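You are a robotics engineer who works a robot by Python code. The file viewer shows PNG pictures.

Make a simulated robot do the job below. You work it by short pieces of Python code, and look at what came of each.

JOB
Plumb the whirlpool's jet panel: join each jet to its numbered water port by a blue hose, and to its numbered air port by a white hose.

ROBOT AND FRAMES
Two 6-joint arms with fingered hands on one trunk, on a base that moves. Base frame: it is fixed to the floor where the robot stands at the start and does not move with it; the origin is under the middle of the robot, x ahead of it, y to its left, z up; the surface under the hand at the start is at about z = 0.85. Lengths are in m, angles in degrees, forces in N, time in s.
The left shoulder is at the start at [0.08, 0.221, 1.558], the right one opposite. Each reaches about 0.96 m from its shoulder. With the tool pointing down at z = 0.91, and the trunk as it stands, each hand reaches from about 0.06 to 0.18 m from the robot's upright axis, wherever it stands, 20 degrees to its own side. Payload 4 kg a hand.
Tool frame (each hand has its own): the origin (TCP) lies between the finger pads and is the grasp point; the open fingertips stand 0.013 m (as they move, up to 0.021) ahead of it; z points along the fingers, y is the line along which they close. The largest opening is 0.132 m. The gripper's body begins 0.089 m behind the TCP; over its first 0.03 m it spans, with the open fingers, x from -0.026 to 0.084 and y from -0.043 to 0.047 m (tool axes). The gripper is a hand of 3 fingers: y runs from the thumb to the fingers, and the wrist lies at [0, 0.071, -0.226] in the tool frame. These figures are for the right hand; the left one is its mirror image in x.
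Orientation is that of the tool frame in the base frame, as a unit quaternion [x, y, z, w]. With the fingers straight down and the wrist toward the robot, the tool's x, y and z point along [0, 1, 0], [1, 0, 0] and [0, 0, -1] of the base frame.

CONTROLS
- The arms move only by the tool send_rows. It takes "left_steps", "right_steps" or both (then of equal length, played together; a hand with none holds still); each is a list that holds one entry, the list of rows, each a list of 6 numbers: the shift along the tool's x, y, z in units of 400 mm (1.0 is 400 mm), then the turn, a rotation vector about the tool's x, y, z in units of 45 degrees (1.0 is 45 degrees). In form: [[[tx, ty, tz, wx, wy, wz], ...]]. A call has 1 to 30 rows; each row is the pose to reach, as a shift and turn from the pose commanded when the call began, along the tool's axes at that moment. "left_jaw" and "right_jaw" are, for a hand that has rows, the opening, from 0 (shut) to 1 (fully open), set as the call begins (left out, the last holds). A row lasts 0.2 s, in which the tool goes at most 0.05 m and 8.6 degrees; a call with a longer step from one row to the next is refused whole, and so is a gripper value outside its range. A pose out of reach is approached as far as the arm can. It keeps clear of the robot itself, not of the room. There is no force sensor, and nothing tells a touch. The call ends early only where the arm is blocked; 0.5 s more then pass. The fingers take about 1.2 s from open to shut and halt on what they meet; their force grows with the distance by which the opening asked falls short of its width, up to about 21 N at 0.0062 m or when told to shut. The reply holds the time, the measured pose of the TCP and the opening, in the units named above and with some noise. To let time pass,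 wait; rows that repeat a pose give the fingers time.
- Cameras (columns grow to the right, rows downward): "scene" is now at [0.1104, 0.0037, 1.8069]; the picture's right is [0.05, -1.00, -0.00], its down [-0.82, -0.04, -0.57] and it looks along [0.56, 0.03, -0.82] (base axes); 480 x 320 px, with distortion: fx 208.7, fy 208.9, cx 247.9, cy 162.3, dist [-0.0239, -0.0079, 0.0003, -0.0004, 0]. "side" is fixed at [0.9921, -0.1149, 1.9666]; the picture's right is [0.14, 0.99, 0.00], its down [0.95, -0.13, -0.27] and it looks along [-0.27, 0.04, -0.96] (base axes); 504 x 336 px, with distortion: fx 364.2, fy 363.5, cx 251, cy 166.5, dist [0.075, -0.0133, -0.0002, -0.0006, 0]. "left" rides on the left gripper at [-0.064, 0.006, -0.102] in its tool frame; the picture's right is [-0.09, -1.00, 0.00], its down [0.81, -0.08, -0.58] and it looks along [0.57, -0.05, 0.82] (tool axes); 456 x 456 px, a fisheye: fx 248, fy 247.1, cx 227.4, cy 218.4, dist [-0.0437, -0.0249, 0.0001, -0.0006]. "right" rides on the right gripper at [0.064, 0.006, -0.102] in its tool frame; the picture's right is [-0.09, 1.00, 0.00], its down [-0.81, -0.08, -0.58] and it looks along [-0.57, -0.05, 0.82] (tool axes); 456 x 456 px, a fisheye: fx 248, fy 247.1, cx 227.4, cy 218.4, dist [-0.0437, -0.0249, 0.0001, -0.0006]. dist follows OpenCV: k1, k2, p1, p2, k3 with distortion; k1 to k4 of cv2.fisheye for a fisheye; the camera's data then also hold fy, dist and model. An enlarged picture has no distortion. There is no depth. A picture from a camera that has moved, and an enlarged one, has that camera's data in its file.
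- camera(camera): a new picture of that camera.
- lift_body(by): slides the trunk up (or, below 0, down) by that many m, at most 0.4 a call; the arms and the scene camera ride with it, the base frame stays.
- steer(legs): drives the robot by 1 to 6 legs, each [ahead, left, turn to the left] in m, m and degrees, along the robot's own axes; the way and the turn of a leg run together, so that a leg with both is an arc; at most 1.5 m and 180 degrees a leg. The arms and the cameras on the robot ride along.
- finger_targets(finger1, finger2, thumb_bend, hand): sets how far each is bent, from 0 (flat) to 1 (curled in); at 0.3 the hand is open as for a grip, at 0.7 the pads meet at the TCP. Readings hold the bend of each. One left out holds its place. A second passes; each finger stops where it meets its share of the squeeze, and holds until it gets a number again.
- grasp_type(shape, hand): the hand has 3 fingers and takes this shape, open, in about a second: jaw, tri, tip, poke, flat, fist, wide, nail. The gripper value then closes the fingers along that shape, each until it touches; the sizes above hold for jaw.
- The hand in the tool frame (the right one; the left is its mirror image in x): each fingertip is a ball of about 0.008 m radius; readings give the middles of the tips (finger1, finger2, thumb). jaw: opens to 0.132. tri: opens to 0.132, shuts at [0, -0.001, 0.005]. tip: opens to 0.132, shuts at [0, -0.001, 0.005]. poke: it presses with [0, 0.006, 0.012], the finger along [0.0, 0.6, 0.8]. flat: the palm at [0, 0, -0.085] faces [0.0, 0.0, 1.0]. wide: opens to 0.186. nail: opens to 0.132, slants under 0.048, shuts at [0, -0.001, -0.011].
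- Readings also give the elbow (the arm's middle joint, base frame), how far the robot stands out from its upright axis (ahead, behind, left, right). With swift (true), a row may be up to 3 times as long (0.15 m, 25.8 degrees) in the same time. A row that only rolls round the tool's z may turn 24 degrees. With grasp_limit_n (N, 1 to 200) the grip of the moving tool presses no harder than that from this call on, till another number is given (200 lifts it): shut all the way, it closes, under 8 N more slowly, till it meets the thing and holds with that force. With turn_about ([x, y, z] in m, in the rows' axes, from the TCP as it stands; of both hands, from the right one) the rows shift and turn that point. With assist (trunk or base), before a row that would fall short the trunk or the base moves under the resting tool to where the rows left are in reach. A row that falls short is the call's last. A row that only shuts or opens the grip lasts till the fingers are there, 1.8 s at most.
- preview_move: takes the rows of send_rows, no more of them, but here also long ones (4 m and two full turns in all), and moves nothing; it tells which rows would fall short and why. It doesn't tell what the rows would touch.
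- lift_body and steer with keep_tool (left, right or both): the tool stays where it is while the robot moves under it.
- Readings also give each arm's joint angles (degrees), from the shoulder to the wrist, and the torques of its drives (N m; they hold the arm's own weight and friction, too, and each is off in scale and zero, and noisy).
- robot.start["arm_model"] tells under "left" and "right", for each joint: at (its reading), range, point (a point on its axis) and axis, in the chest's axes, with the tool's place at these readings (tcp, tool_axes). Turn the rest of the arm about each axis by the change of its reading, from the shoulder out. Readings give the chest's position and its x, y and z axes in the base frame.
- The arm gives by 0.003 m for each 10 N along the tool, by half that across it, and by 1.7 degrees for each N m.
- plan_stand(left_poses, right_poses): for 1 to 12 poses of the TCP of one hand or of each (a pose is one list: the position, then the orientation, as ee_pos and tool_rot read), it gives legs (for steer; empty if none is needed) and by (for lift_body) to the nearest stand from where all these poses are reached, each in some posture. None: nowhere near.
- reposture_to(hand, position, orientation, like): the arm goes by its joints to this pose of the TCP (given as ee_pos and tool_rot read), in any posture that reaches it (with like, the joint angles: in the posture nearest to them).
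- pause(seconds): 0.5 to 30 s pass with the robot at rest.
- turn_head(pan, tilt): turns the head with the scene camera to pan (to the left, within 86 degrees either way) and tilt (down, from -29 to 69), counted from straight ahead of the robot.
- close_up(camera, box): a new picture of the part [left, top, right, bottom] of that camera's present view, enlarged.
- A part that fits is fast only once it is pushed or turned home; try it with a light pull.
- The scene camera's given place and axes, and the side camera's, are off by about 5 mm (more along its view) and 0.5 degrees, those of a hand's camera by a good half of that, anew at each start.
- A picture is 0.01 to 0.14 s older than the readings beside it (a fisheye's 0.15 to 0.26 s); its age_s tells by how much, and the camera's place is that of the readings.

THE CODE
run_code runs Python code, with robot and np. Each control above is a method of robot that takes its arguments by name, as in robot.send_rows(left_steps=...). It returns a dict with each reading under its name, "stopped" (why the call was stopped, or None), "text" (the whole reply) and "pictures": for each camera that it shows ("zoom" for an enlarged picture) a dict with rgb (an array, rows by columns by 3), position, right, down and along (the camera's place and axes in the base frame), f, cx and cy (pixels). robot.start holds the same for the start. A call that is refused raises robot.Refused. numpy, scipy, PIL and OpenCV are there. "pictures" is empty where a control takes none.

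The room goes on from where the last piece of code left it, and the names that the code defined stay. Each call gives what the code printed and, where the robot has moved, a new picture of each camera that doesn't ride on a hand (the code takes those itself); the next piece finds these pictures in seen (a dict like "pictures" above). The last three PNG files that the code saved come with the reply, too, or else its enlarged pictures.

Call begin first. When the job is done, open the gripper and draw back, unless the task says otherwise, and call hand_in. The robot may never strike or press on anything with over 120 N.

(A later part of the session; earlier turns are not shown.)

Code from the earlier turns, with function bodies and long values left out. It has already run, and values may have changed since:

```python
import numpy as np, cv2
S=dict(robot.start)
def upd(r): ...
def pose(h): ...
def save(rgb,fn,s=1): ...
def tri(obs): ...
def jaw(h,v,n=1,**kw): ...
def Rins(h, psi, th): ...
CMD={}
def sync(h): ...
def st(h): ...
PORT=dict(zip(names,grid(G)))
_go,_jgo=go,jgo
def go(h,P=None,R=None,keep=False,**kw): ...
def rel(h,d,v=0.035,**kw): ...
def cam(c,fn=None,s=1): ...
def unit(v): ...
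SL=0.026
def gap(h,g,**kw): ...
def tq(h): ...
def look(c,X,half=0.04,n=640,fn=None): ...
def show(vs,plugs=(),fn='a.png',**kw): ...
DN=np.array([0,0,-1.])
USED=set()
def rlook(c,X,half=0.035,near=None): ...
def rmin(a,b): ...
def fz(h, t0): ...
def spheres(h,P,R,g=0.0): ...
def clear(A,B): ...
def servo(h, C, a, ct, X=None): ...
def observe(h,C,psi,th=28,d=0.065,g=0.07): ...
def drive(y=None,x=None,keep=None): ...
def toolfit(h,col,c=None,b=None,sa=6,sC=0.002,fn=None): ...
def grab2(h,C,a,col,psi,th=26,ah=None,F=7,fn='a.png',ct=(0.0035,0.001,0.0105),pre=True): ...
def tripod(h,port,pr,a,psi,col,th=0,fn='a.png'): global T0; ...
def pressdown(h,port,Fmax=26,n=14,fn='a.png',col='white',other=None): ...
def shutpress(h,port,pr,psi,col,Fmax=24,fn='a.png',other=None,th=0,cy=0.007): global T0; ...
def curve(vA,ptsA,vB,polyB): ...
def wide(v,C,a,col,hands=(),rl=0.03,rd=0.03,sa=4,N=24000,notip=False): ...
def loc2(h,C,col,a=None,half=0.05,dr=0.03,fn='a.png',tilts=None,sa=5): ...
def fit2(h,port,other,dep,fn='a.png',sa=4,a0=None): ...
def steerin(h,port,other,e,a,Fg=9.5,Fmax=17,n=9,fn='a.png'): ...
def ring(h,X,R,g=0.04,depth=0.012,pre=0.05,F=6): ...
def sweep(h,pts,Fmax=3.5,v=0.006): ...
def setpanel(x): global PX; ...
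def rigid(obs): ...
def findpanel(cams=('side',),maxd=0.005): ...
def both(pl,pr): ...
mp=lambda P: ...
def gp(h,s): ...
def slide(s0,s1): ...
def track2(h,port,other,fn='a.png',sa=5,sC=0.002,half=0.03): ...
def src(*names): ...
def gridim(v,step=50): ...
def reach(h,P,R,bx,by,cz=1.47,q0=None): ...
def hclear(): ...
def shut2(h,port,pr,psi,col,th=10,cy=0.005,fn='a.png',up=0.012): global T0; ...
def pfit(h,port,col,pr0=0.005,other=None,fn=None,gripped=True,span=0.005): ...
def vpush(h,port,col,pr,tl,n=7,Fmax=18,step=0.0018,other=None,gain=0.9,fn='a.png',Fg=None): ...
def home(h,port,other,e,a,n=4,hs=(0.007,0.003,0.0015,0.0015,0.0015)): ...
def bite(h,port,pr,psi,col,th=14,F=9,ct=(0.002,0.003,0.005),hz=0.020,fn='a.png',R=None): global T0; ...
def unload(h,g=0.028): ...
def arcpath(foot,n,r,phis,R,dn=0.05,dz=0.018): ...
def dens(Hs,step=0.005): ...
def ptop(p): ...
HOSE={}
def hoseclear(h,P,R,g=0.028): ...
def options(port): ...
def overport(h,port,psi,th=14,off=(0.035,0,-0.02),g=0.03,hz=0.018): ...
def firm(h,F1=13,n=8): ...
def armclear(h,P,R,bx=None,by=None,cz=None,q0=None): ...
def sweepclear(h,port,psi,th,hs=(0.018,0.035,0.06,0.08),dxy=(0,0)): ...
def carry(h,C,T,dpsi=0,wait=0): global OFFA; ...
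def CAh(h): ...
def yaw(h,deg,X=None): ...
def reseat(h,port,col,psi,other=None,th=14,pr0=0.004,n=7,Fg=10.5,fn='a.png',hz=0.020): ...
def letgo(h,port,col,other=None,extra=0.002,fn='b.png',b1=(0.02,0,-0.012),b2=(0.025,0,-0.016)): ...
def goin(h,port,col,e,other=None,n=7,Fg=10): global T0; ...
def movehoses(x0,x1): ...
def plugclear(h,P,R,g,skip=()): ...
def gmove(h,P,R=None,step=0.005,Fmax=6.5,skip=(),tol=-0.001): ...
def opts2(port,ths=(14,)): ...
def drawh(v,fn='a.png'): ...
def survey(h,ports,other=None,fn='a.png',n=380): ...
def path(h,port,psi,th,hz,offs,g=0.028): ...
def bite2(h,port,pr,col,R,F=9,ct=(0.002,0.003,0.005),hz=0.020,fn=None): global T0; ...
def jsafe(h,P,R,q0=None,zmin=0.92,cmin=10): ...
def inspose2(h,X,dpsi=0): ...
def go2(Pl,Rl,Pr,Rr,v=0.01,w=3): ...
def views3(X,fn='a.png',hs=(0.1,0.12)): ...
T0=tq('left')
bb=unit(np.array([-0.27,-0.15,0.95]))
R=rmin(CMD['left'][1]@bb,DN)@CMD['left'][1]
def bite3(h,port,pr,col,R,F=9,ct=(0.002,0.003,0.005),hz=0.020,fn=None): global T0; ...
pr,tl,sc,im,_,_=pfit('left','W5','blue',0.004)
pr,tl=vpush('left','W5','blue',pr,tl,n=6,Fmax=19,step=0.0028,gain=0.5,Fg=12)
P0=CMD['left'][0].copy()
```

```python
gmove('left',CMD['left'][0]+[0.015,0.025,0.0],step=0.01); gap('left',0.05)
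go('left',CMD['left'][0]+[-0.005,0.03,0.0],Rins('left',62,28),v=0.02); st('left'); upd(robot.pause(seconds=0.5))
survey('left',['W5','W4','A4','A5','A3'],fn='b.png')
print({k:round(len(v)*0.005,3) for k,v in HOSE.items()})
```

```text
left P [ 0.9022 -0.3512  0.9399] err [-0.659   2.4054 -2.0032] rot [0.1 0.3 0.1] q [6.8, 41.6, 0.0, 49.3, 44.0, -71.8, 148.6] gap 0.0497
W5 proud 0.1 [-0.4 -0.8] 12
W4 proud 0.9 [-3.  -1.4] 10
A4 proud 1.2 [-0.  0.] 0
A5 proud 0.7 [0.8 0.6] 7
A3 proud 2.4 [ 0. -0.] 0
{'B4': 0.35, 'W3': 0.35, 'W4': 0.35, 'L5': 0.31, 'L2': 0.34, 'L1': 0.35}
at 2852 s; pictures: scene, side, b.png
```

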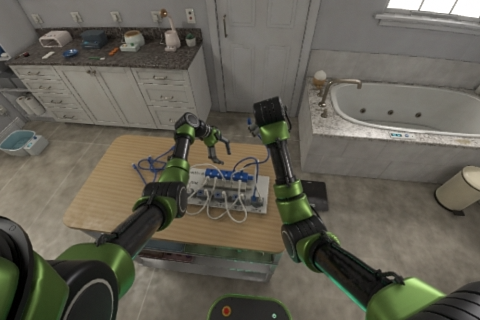

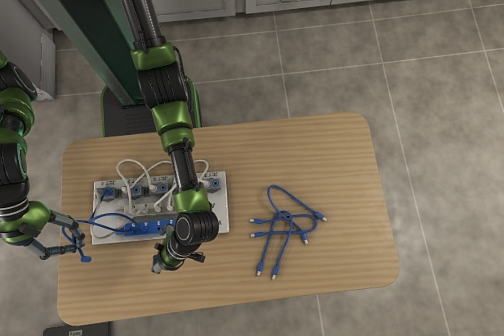

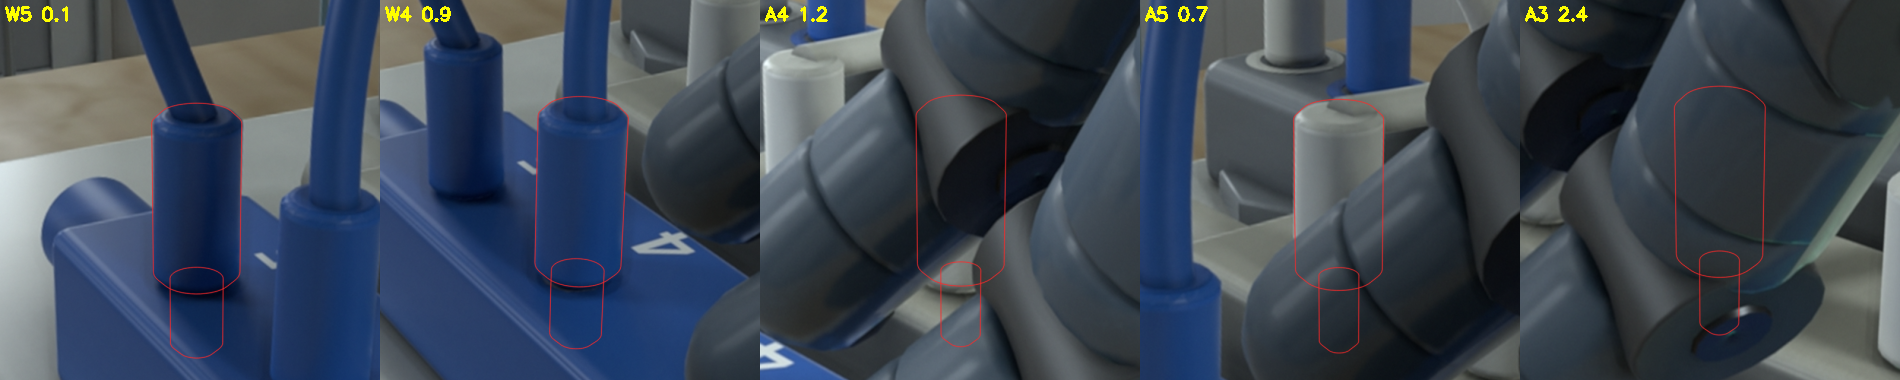

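```python
gap('left',0.034,grasp_limit_n=10)
go('left',[0.90,-0.27,0.99],Rins('left',55,22),v=0.03); go('left',[0.86,-0.12,1.03],Rins('left',45,15),v=0.04)
jsafe('left',[0.76,-0.08,1.05],Rins('left',125,12),q0=[15,15,0,100,-10,-80,-160])
go('left',[0.64,-0.10,1.08],Rins('left',125,15),v=0.04)
go('right',[0.86,-0.46,1.16],Rins('right',240,28),v=0.012,w=3)
drive(-0.50,0.16,keep='right'); r=upd(robot.lift_body(by=0.04,keep_tool='both')); sync('left'); sync('right'); print(S['chest position']); st('left'); st('right')
views3(np.array([0.82,-0.44,1.0]),hs=(0.14,0.16))
```

```text
jgo [  28.   20.    0.  108.    5.  -87. -167.] n 51 low 1.001 box [ 0.76   -0.1452  1.0229] [ 0.9671 -0.0452  1.1223]
jsafe {'B4': 273, 'W3': 93, 'W4': 259, 'L5': 273, 'L2': 218, 'L1': 188, 'plug': 153} 0.275
left P [ 0.7565 -0.0796  1.0501] err [-3.5  0.4  0.1] rot [ 0.  -0.  -0.1] q [28.5, 19.5, 0.0, 108.8, 4.9, -86.9, -167.5] gap 0.0331
drive None [0.1546, -0.4992, 0.3]
[0.159, -0.502, 1.4677]
left P [ 0.6077 -0.0834  1.078 ] err [0. 0. 0.] rot [0. 0. 0.] q [36.3, 4.2, 0.0, 128.0, 12.1, -91.1, -170.9] gap 0.0331
right P [ 0.8574 -0.4594  1.16  ] err [0. 0. 0.] rot [0. 0. 0.] q [-22.1, 35.4, 0.0, 91.8, -16.7, -82.4, -122.2] gap 0.0
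at 2876 s; pictures: scene, side, a.png
```

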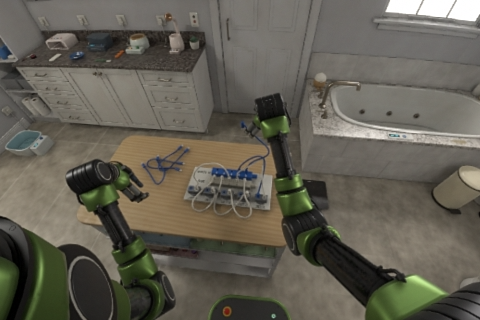

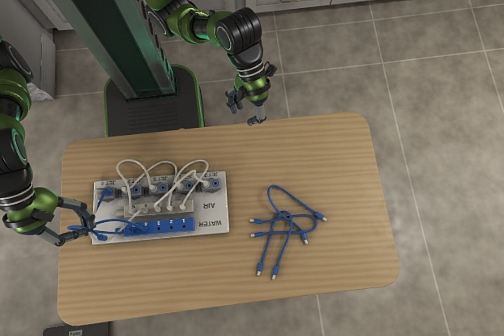

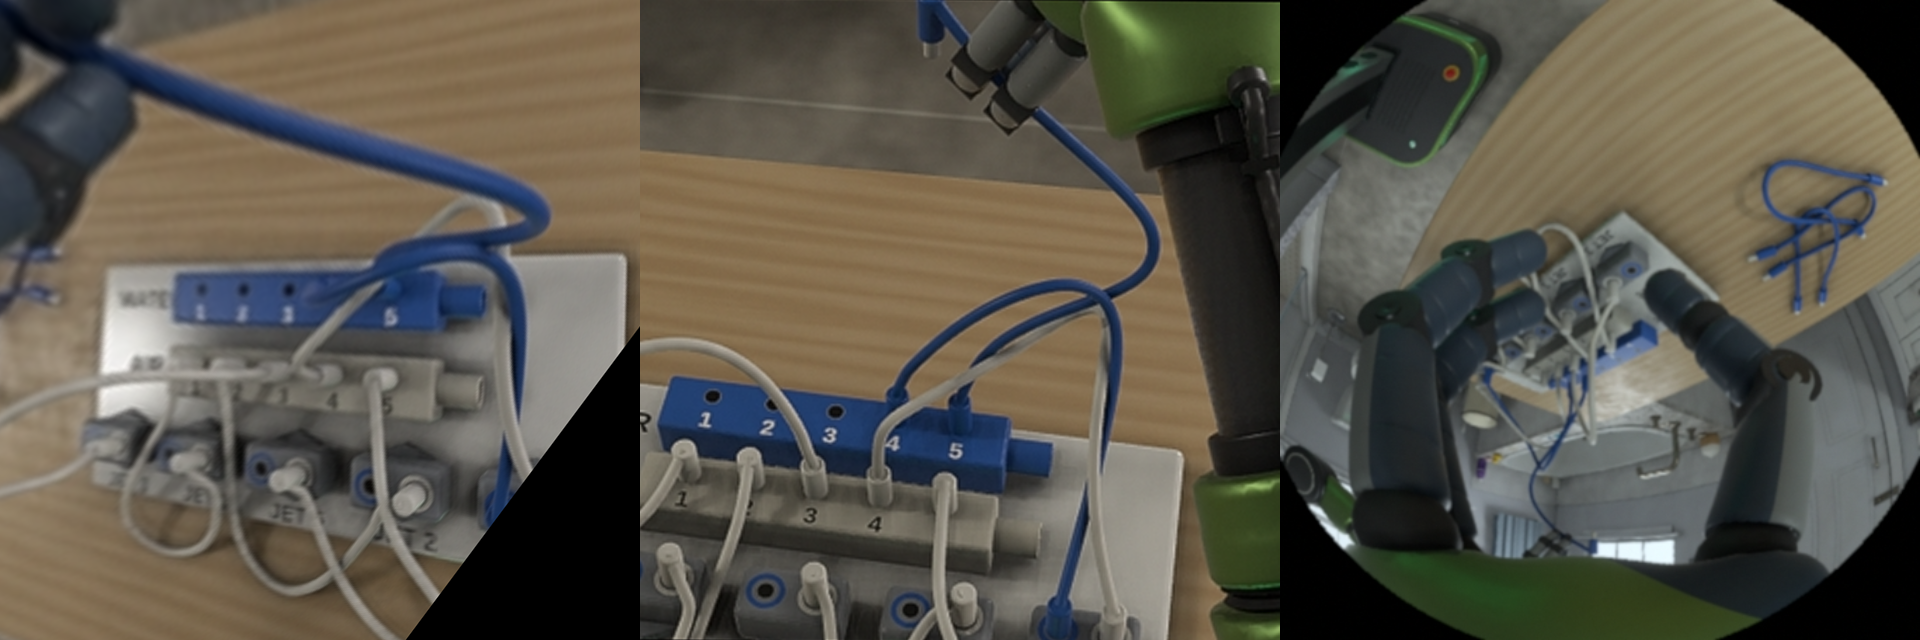

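```python
go('right',[0.85,-0.375,1.15],Rins('right',255,24),v=0.008,w=2.5)
go('right',[0.785,-0.365,1.13],Rins('right',272,18),v=0.008,w=2.5); print(S['right_fingertips']); st('right')
X=np.array([0.80,-0.40,1.02]); save(np.hstack([look('scene',X,0.16,640)['rgb'],look('left',X,0.16,640)['rgb'],look('side',X,0.16,640)['rgb']]),'a.png')
```

```text
[[0.0116, 0.006, 0.0069], [-0.012, 0.0081, 0.0064], [-0.0001, -0.0109, 0.005]]
right P [ 0.7851 -0.3651  1.1291] err [ 0.1 -0.1 -0.9] rot [ 0.1 -0.1 -0.1] q [-30.9, 35.9, 0.0, 87.9, -6.0, -80.7, -145.8] gap 0.0
at 2881 s; pictures: scene, side, a.png
```

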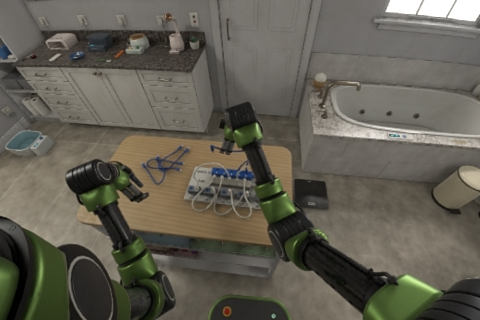

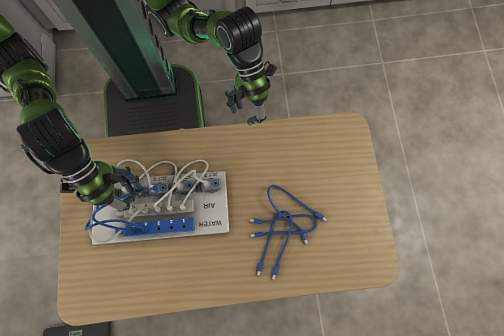

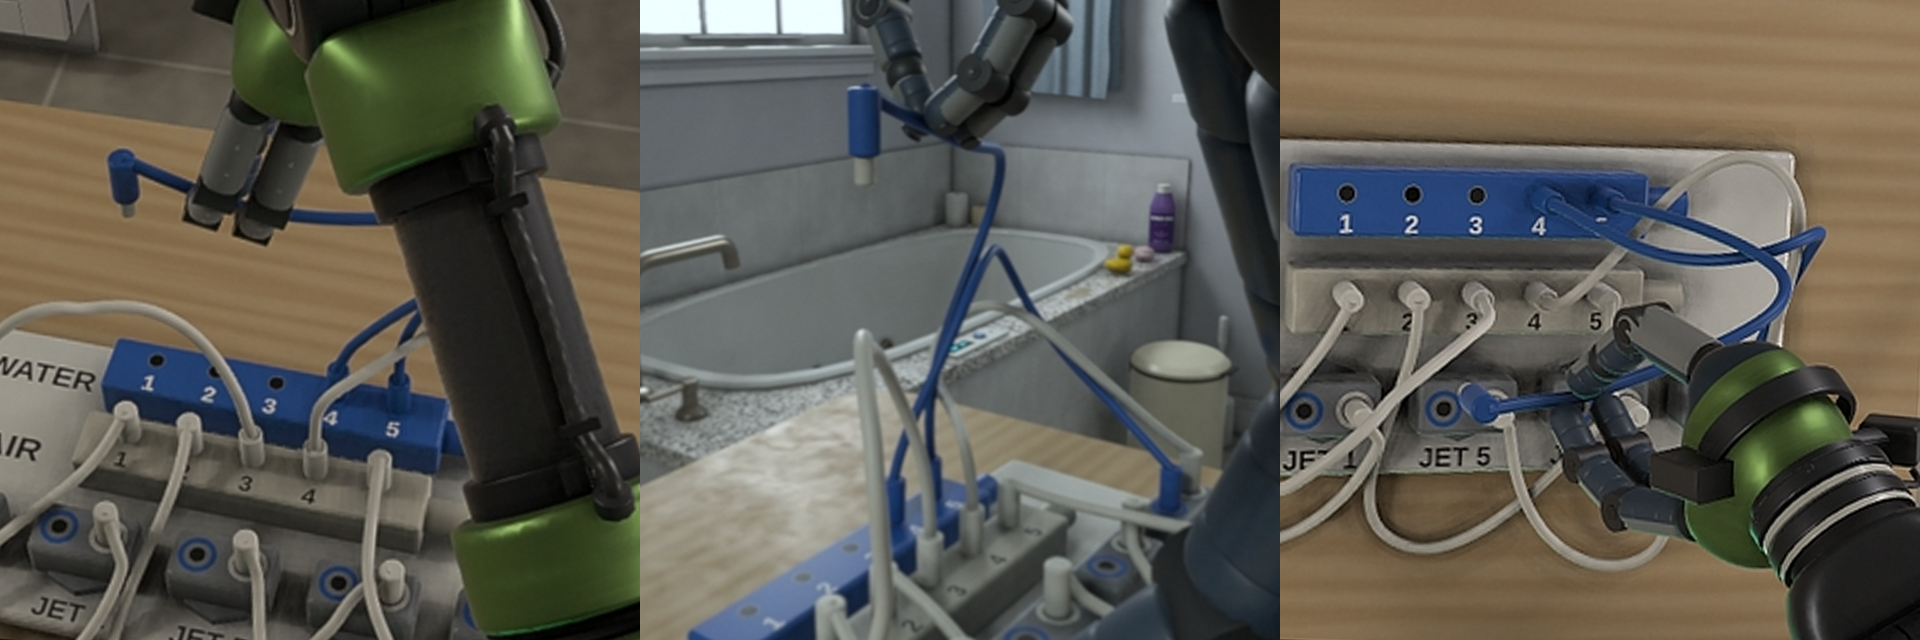

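```python
go('right',[0.735,-0.38,1.095],Rins('right',285,12),v=0.008,w=2.5)
go('right',[0.70,-0.385,1.06],Rins('right',292,8),v=0.008,w=2.5); print(S['right_fingertips']); st('right'); upd(robot.pause(seconds=1))
X=np.array([0.74,-0.39,1.02]); V1=look('side',X,0.16,640); V2=look('left',X,0.16,640); V3=look('scene',X,0.16,640); save(np.hstack([gridim(V1),gridim(V2),gridim(V3)]),'a.png')
```

```text
[[0.0116, 0.006, 0.0069], [-0.012, 0.0081, 0.0064], [-0.0001, -0.0109, 0.005]]
right P [ 0.697  -0.386   1.0607] err [-3.  -1.   0.7] rot [-0.1 -0.2 -0. ] q [-34.8, 23.1, 0.0, 98.7, -2.4, -81.0, -164.9] gap 0.0
at 2887 s; pictures: scene, side, a.png
```

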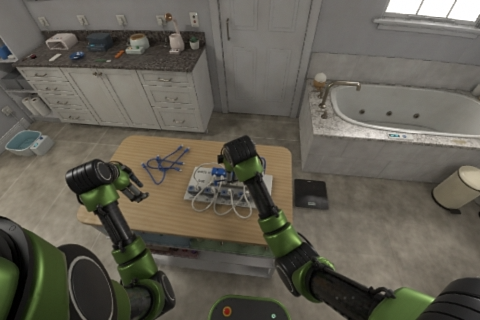

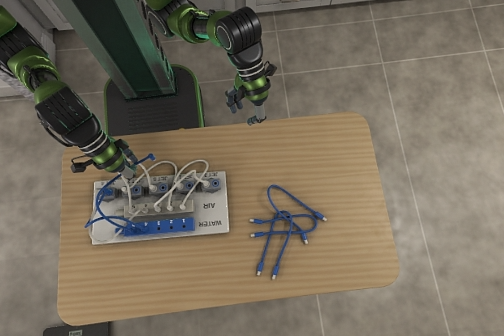

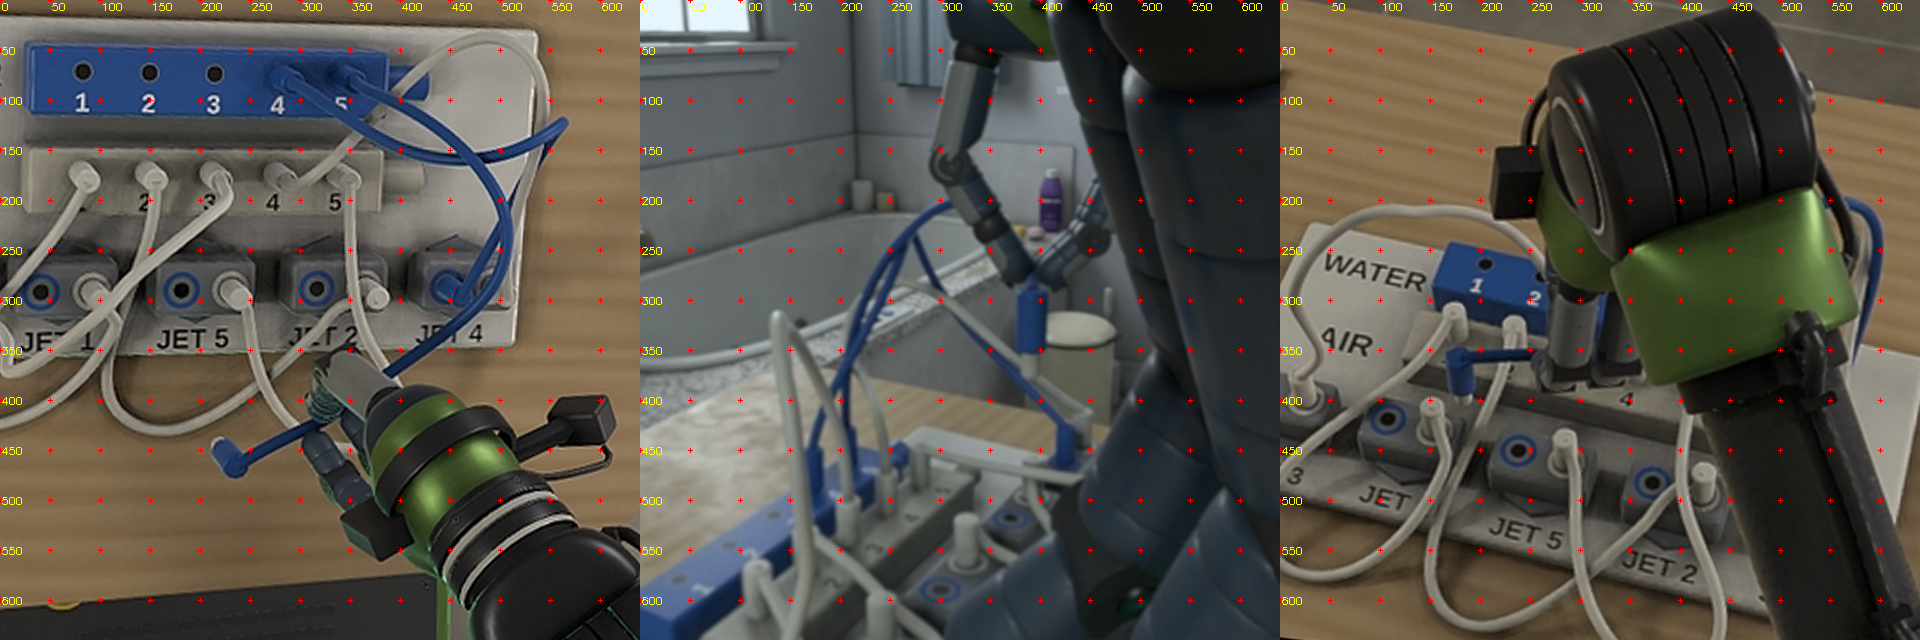

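```python
C,res=tri([(V1,(228,458)),(V2,(392,320)),(V3,(180,372))]); print(C,res*1000)
psi=106; Rg=Rins('left',psi,24); u=np.array([np.cos(np.radians(psi)),np.sin(np.radians(psi)),0])
for P in (C+u*0.09+[-0.02,0,0.03],C+u*0.045+[0,0,0.012],C+[0,0,0.01]): print(hoseclear('left',P,Rg,0.034)['W3'],armclear('left',P,Rg,q0=S['left_joint angles'])[:3],round(clear(spheres('left',P,Rg,0.034),spheres('right',*pose('right'),0)),3))
Rf=Rins('left',100,18); print('final',armclear('left',PORT['J5w']+[0,0,0.025],Rf,q0=S['left_joint angles']))
```

```text
[ 0.6798 -0.336   1.0446] [0.308  0.1169 0.2966]
62 (array([  18.,   -0.,    0.,  130.,   19.,  -88., -167.]), np.float64(0.0), 5) 0.11
30 (array([   9.,    1.,    0.,  125.,   14.,  -82., -161.]), np.float64(0.0), 11) 0.059
42 (array([   2.,    2.,    0.,  123.,    9.,  -80., -155.]), np.float64(0.0), 17) 0.015
final (array([  -1.,    5.,    0.,   97.,    7.,  -60., -163.]), np.float64(0.0), 9, {'B4': 229, 'W3': 81, 'W4': 212, 'L5': 203, 'L2': 208, 'L1': 180}, array([ 0.31, -0.28,  1.1 ]))
at 2887 s; pictures: none, as the robot has not moved
```

```python
go('left',C+u*0.10+[-0.03,0,0.035],Rins('left',114,22),v=0.04); go('left',C+u*0.045+[0,0,0.012],Rg,v=0.02); upd(robot.pause(seconds=0.6))
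C,a=loc2('left',C,'blue',fn=None)
grab2('left',C,DN,'blue',psi,th=24,F=6.5,ct=(0.005,0.001,0.0105)); st('left'); print(hclear())
```

```text
found 27.6 24.5 [ 0.6823 -0.3396  1.0432] [-0.038  0.073 -0.997] [(111, 0.06)]
clear 0.011
found 27.0 26.4 [ 0.6813 -0.3392  1.0451] [-0.025  0.066 -0.998] [(111, 0.03)]
grip err [-3.2  1.  -1.4] [-0.46  0.01  0.89] 22.5 [(101, 0.05)]
grip err [-2.8  0.8 -0.2] [-0.46  0.    0.89] 22.3 [(102, 0.05)]
grip err [-1.  -0.2 -0.7] [-0.45  0.01  0.89] 21.1 [(102, 0.05)]
[[-11.9, 10.2, 4.3], [12.8, 6.0, 5.7], [-0.2, -13.0, 3.7]]
  hold [-4.   1.3 11. ] [-0.4   0.07  0.91] 12.3 [(67, 0.06)] [13.5 14.3 13.8]
left P [ 0.6826 -0.3378  1.0545] err [0. 0. 0.] rot [0. 0. 0.] q [2.1, 1.8, 0.0, 123.9, 8.9, -80.7, -155.4] gap 0.0033
0.0115
at 2899 s; pictures: scene, side, a.png
```

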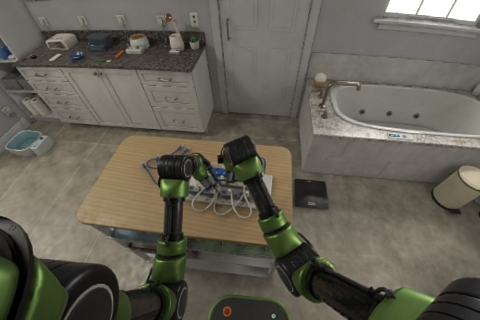

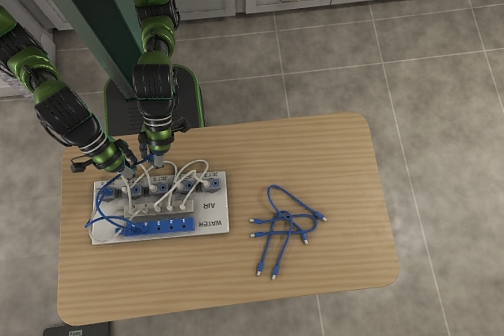

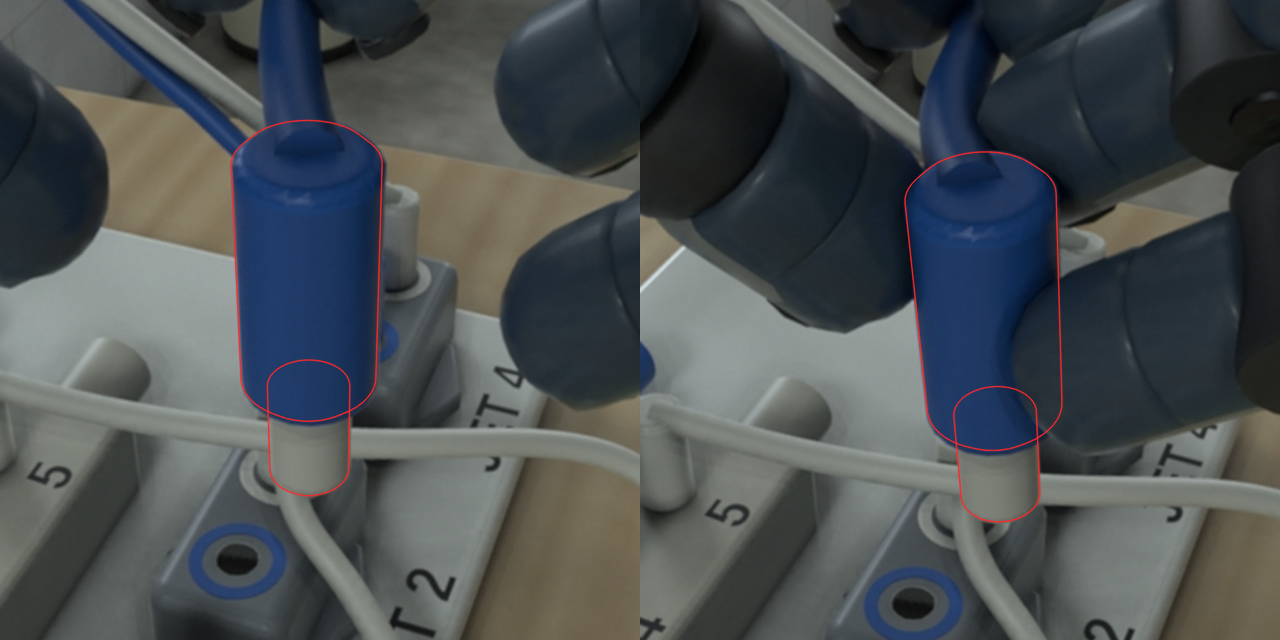

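```python
gap('right',0.055); upd(robot.pause(seconds=0.8))
rel('right',[0,0,0.03],v=0.015); rel('right',[-0.005,-0.015,0.04],v=0.02)
toolfit('left','blue',fn='b.png')
X=np.array([0.74,-0.39,1.02]); save(np.hstack([look('side',X,0.16,700)['rgb'],cv2.resize(cam('right')['rgb'],(700,700))]),'a.png')
```

```text
hold [-4.3  1.7 11.7] [-0.42 -0.09  0.9 ] 14.4 [(77, 0.05)] [12.4 11.8 15.5]
at 2903 s; pictures: scene, side, b.png, a.png
```

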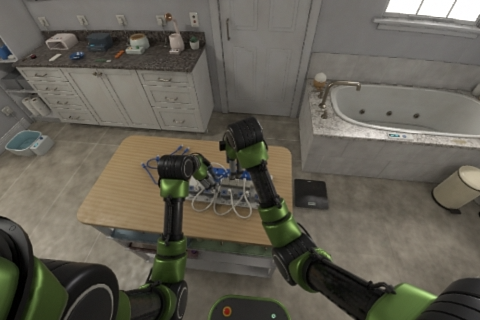

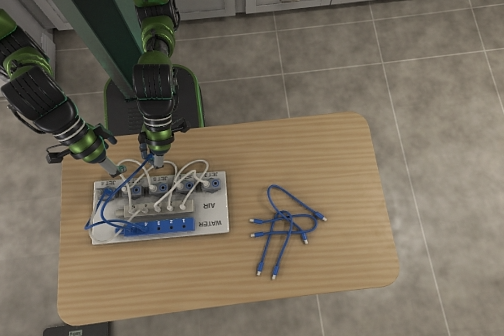

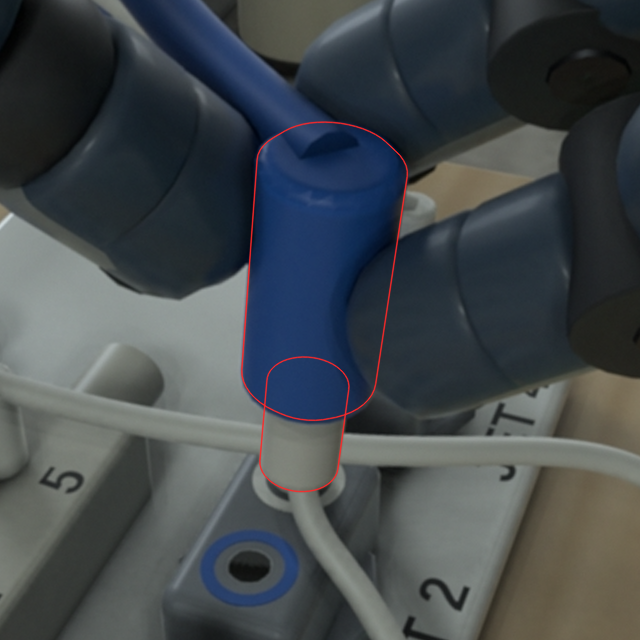

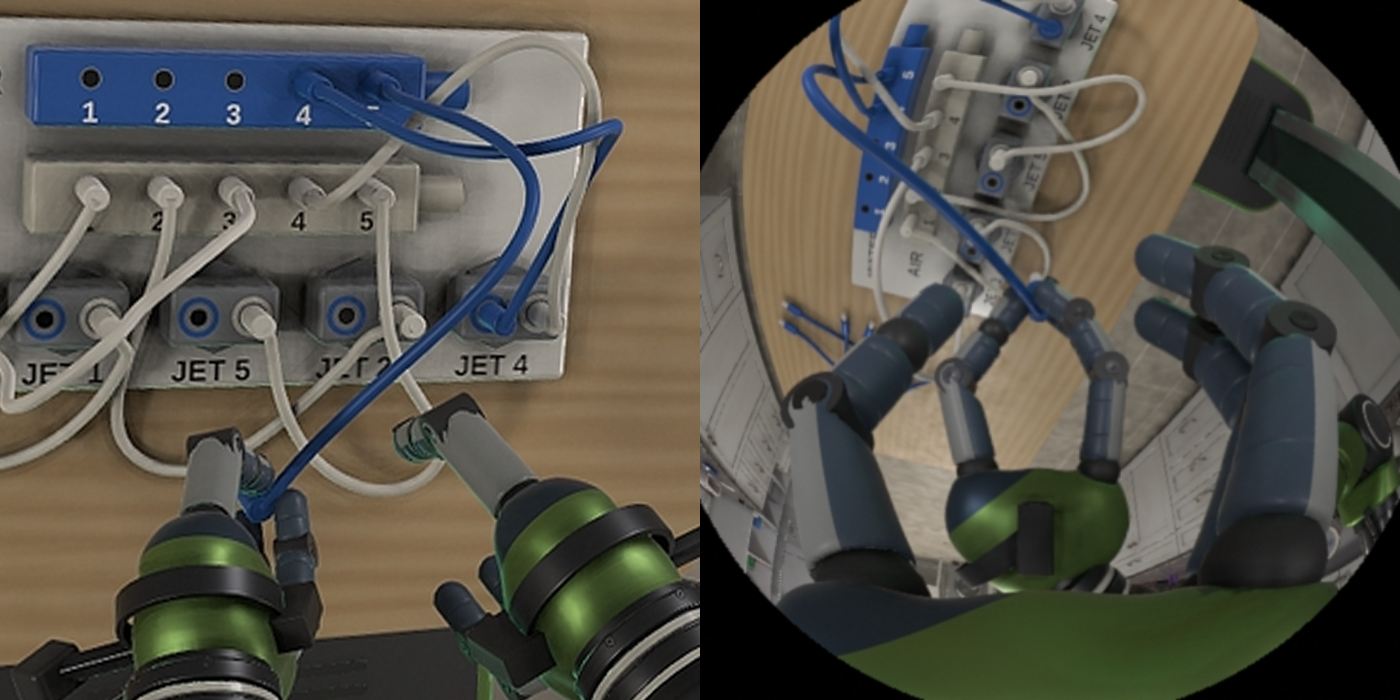

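```python
go('right',[0.62,-0.47,1.10],Rins('right',260,18),v=0.04); go('right',[0.58,-0.47,1.05],Rins('right',215,30),v=0.04)
def scan(h,port,dps,offs=((-0.05,0,0.035),(-0.02,0,0.025),(0,0,0.012),(0,0,-0.012)),lim=8):
    for dp in dps:
        row=[]
        for o in offs:
            P,R=inspose2(h,PORT[port]+o,dp); row.append({k:v for k,v in hoseclear(h,P,R,0.004).items() if v<lim})
        print(dp,row,'open',{k:v for k,v in hoseclear(h,P,R,0.022).items() if v<lim},armclear(h,P,R,q0=S[h+'_joint angles'])[:3])
scan('left','J5w',(-12,-6,0,6,12))
```

```text
-12 [{}, {'W3': 2}, {'W3': -15}, {'W3': -19, 'plug': 3}] open {'W3': -19, 'plug': 7} (array([   4.,    9.,    0.,   91.,   21.,  -65., -172.]), np.float64(0.0046), 0)
-6 [{}, {'W3': 4}, {'W3': -13}, {'W3': -14, 'plug': 2}] open {'W3': -14, 'L2': 7, 'plug': 5} (array([   3.,    8.,    0.,   93.,   17.,  -63., -166.]), np.float64(0.0001), 6)
0 [{}, {'W3': 7}, {'W3': -11}, {'W3': -10, 'plug': 1}] open {'W3': -10, 'L2': 6, 'plug': 3} (array([   2.,    6.,    0.,   95.,   12.,  -61., -158.]), np.float64(0.0), 14)
6 [{}, {}, {'W3': -8}, {'W3': -6, 'plug': 1}] open {'W3': -6, 'L2': 6, 'plug': 1} (array([   1.,    5.,    0.,   96.,    7.,  -61., -150.]), np.float64(0.0), 22)
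12 [{}, {}, {'W3': -3}, {'W3': -2, 'plug': 1}] open {'W3': -2, 'L2': 6, 'plug': -1} (array([  -0.,    4.,    0.,   98.,    1.,  -60., -142.]), np.float64(0.0), 30)
at 2907 s; pictures: scene, side
```

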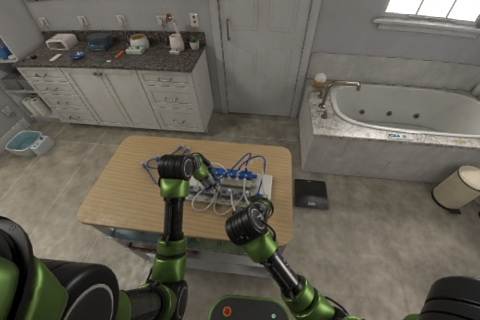

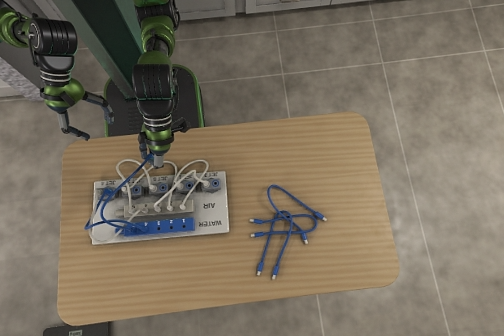

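```python
P,R=inspose2('left',PORT['J5w']+[-0.055,0,0.04],6); go('left',P,R,v=0.01,w=3)
toolfit('left','blue')
P,R=inspose2('left',PORT['J5w']+[-0.02,0,0.022],0); gmove('left',P,R,step=0.008)
P,R=inspose2('left',PORT['J5w']+[0,0,0.016],0); gmove('left',P,R,step=0.006); st('left')
observe('right',PORT['J5w']+[0,0,0.02],212,th=30,d=0.185,g=0.09); print(hclear()); upd(robot.pause(seconds=0.6))
e,a=track2('left','J5w','right')
look('side',[0.76,-0.37,0.96],0.18,900,'b.png')
```

```text
hold [-4.1 -0.5  9.8] [-0.43 -0.1   0.9 ] 13.9 [(64, 0.02)] [13.3 12.9 11.7]
left P [ 0.7266 -0.3464  0.9477] err [-3.0012 -0.8663  1.2062] rot [-0.1  0.2 -0. ] q [1.1, 4.8, 0.0, 102.0, 7.0, -66.2, -149.7] gap 0.0021
0.1063
tip-port [-3.8 -0.7 18. ] a [ 0.009 -0.041 -0.999] 25.2 [(60, 0.09), (70, 0.08)] hold [-5.   3.3  7.6] [-0.39 -0.09  0.92] [None, None]
at 2919 s; pictures: scene, side, a.png, b.png
```

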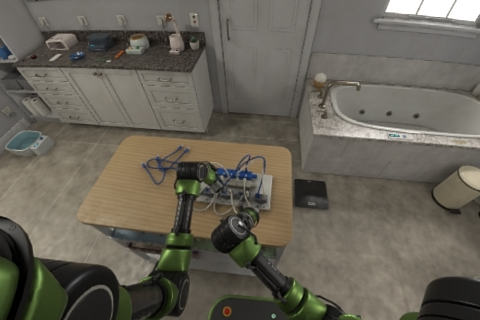

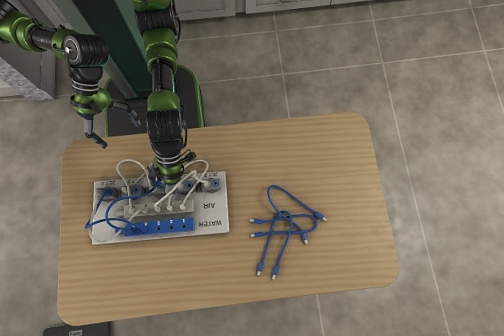

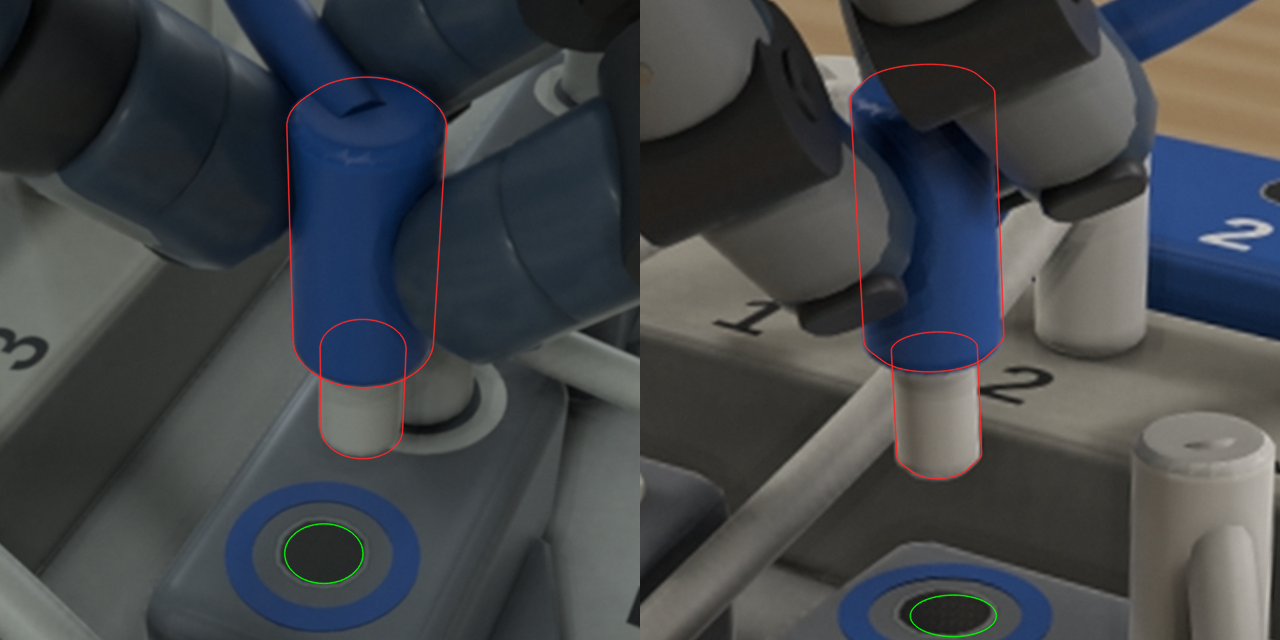

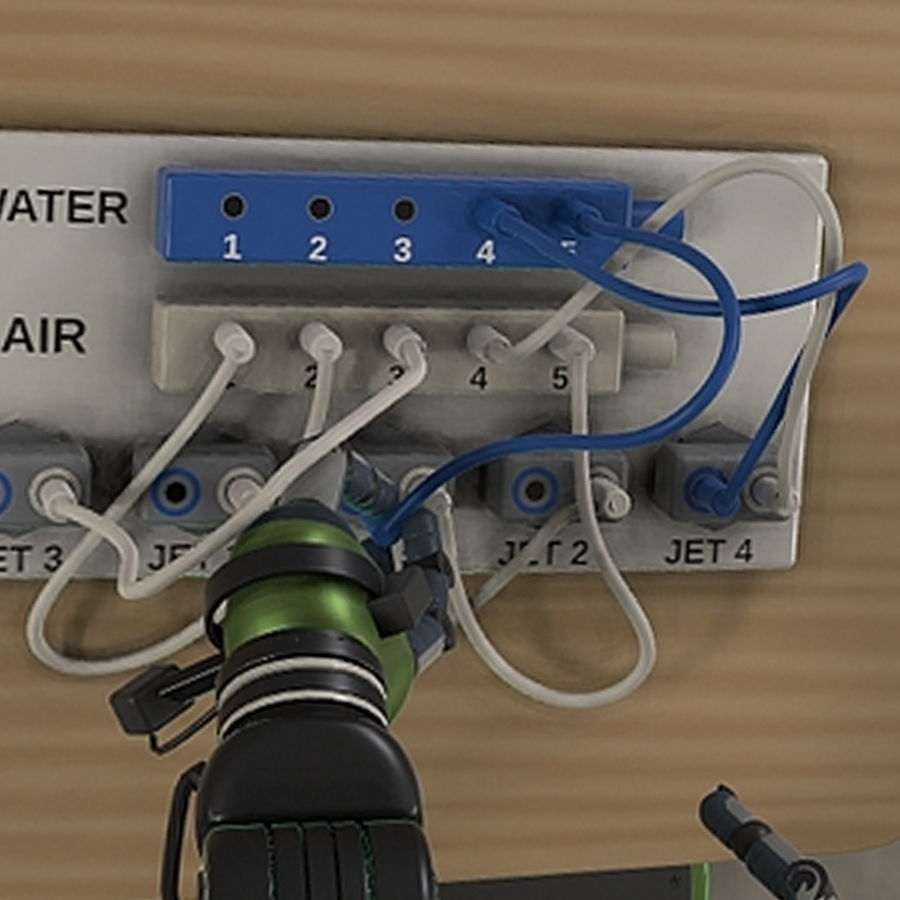

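```python
e,a=home('left','J5w','right',e,a,n=4)
```

```text
tip-port [ 1.2 -0.7  5.1] a [ 0.007 -0.001 -1.   ] 32.4 [(60, 0.01), (65, 0.03)] hold [-4.8  2.1  9.6] [-0.39 -0.1   0.92] [([0.3, -0.2], 0.4), ([-1.3, -0.3], 0.54)]
tip-port [0.8 0.4 3.6] a [ 0.011  0.003 -1.   ] 34.8 [(62, 0.02), (68, 0.02)] hold [-4.8  1.7  8.8] [-0.39 -0.1   0.91] [([0.1, -0.1], 0.38), ([-1.1, -0.2], 0.53)]
tip-port [-0.8 -2.   2.9] a [ 0.038 -0.08  -0.996] 35.8 [(63, 0.01), (74, 0.02)] hold [-4.9  3.4  7.5] [-0.31 -0.1   0.95] [([-0.5, -0.1], 0.41), ([-1.7, 0.2], 0.46)]
tip-port [-0.8 -0.8  1.2] a [ 0.007  0.003 -1.   ] 33.3 [(61, 0.02), (73, 0.02)] hold [-5.2  4.1  7.9] [-0.31 -0.11  0.95] [([-0.6, 0.0], 0.38), ([-1.7, 0.3], 0.41)]
at 2925 s; pictures: scene, side, a.png
```

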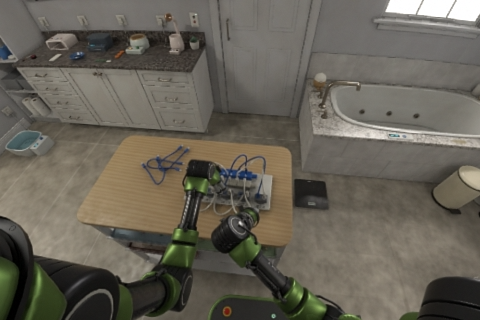

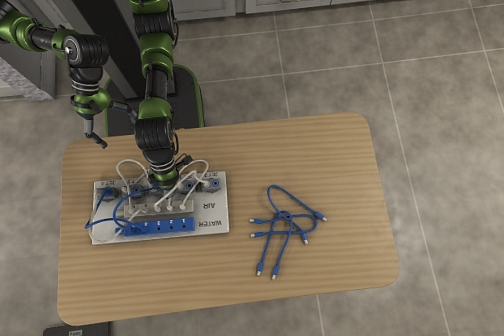

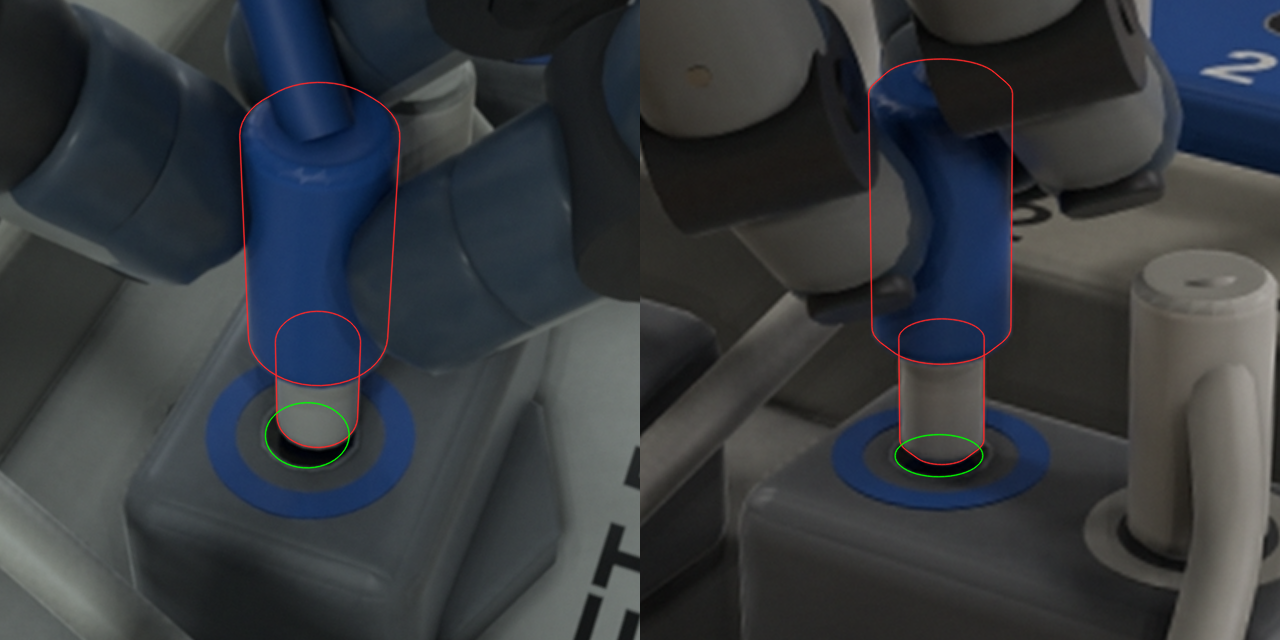

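```python
pr,tl=goin('left','J5w','blue',e,'right',n=8,Fg=11)
```

```text
F [-1.7  0.1  3.6]
entered 8.9 [-0.1 -1.6] 13
pr 8.1 lean [-2.  -0.7] sc 14 F [-1.9  0.8  4.5] err [-1.9 -0.3  3.7] [[-12.0, 11.0, 5.0], [12.0, 0.0, 3.0], [-0.0, -11.0, 3.0]]
pr 5.9 lean [-1.2 -0.7] sc 13 F [-3.4  0.8  7.3] err [-1.5 -0.5  5.7] [[-12.0, 11.0, 5.0], [12.0, 0.0, 3.0], [-0.0, -11.0, 3.0]]
pr 5.3 lean [-0.6  0.1] sc 9 F [-3.3  1.2  9.5] err [-3.   1.2  6.3] [[-12.0, 12.0, 6.0], [12.0, 0.0, 3.0], [0.0, -9.0, 3.0]]
pr 4.0 lean [-0.1 -0. ] sc 12 F [-3.4  1.2 12. ] err [-2.2 -0.1  7.7] [[-12.0, 12.0, 5.0], [12.0, 0.0, 3.0], [0.0, -9.0, 3.0]]
pr 1.6 lean [-0.9 -0.1] sc 9 F [-2.3  1.2  8.7] err [-2.3 -0.3  6.9] [[-12.0, 12.0, 5.0], [12.0, 0.0, 3.0], [0.0, -9.0, 3.0]]
pr 0.4 lean [-0.1 -0. ] sc 7 F [-4.   1.7 13.5] err [-1.4 -0.3  7.7] [[-12.0, 12.0, 5.0], [12.0, 0.0, 3.0], [0.0, -9.0, 3.0]]
at 2932 s; pictures: scene, side, b.png, a.png
```

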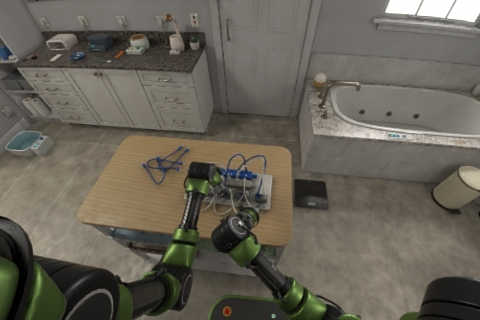

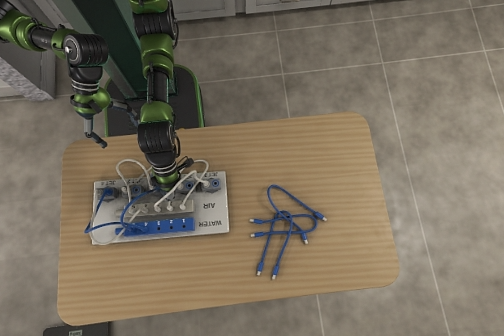

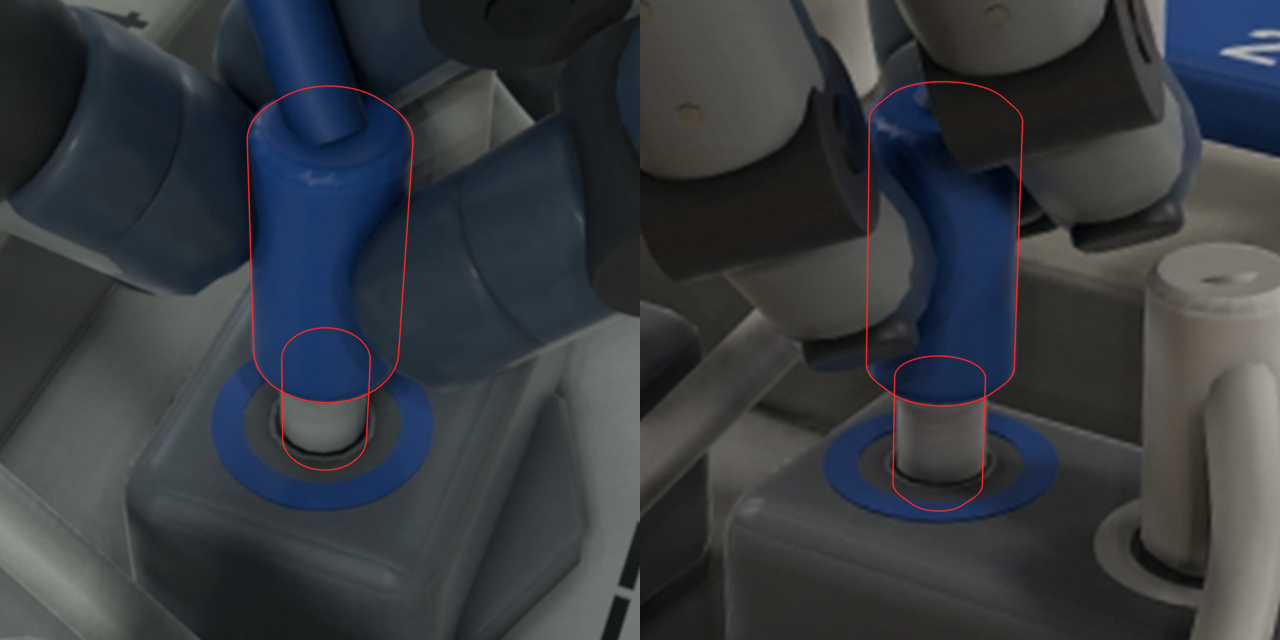

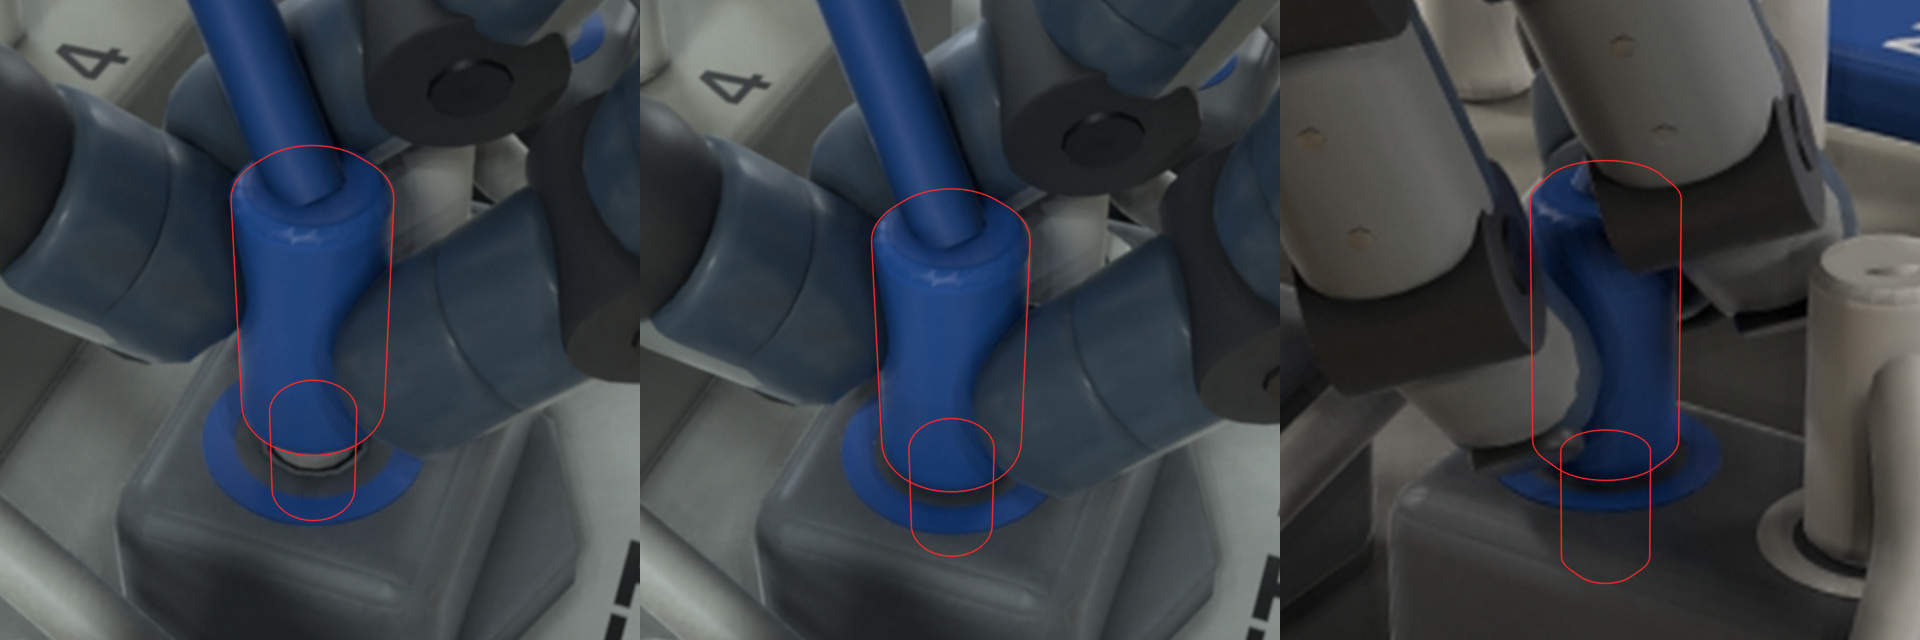

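```python
rel('left',[0,0,-0.0015],v=0.002); print(fz('left',T0))
unload('left',0.022); USED.add('J5w')
P0=CMD['left'][0].copy()
gmove('left',P0+[0,0.001,0.022],skip=('J5w','J5a'),Fmax=5)
gmove('left',P0+[-0.008,0.016,0.030],Fmax=5)
X=PORT['J5w']+[0,0,0.04]; save(np.hstack([look('right',X,0.07,640)['rgb'],look('left',X,0.05,640)['rgb'],look('side',X,0.12,640)['rgb']]),'a.png')
```

```text
[-4.6  1.9 14.1]
unloaded 1.7 [[-11.0, 19.0, 5.0], [12.0, 20.0, 4.0], [1.0, -20.0, 4.0]]
at 2942 s; pictures: scene, side, a.png
```

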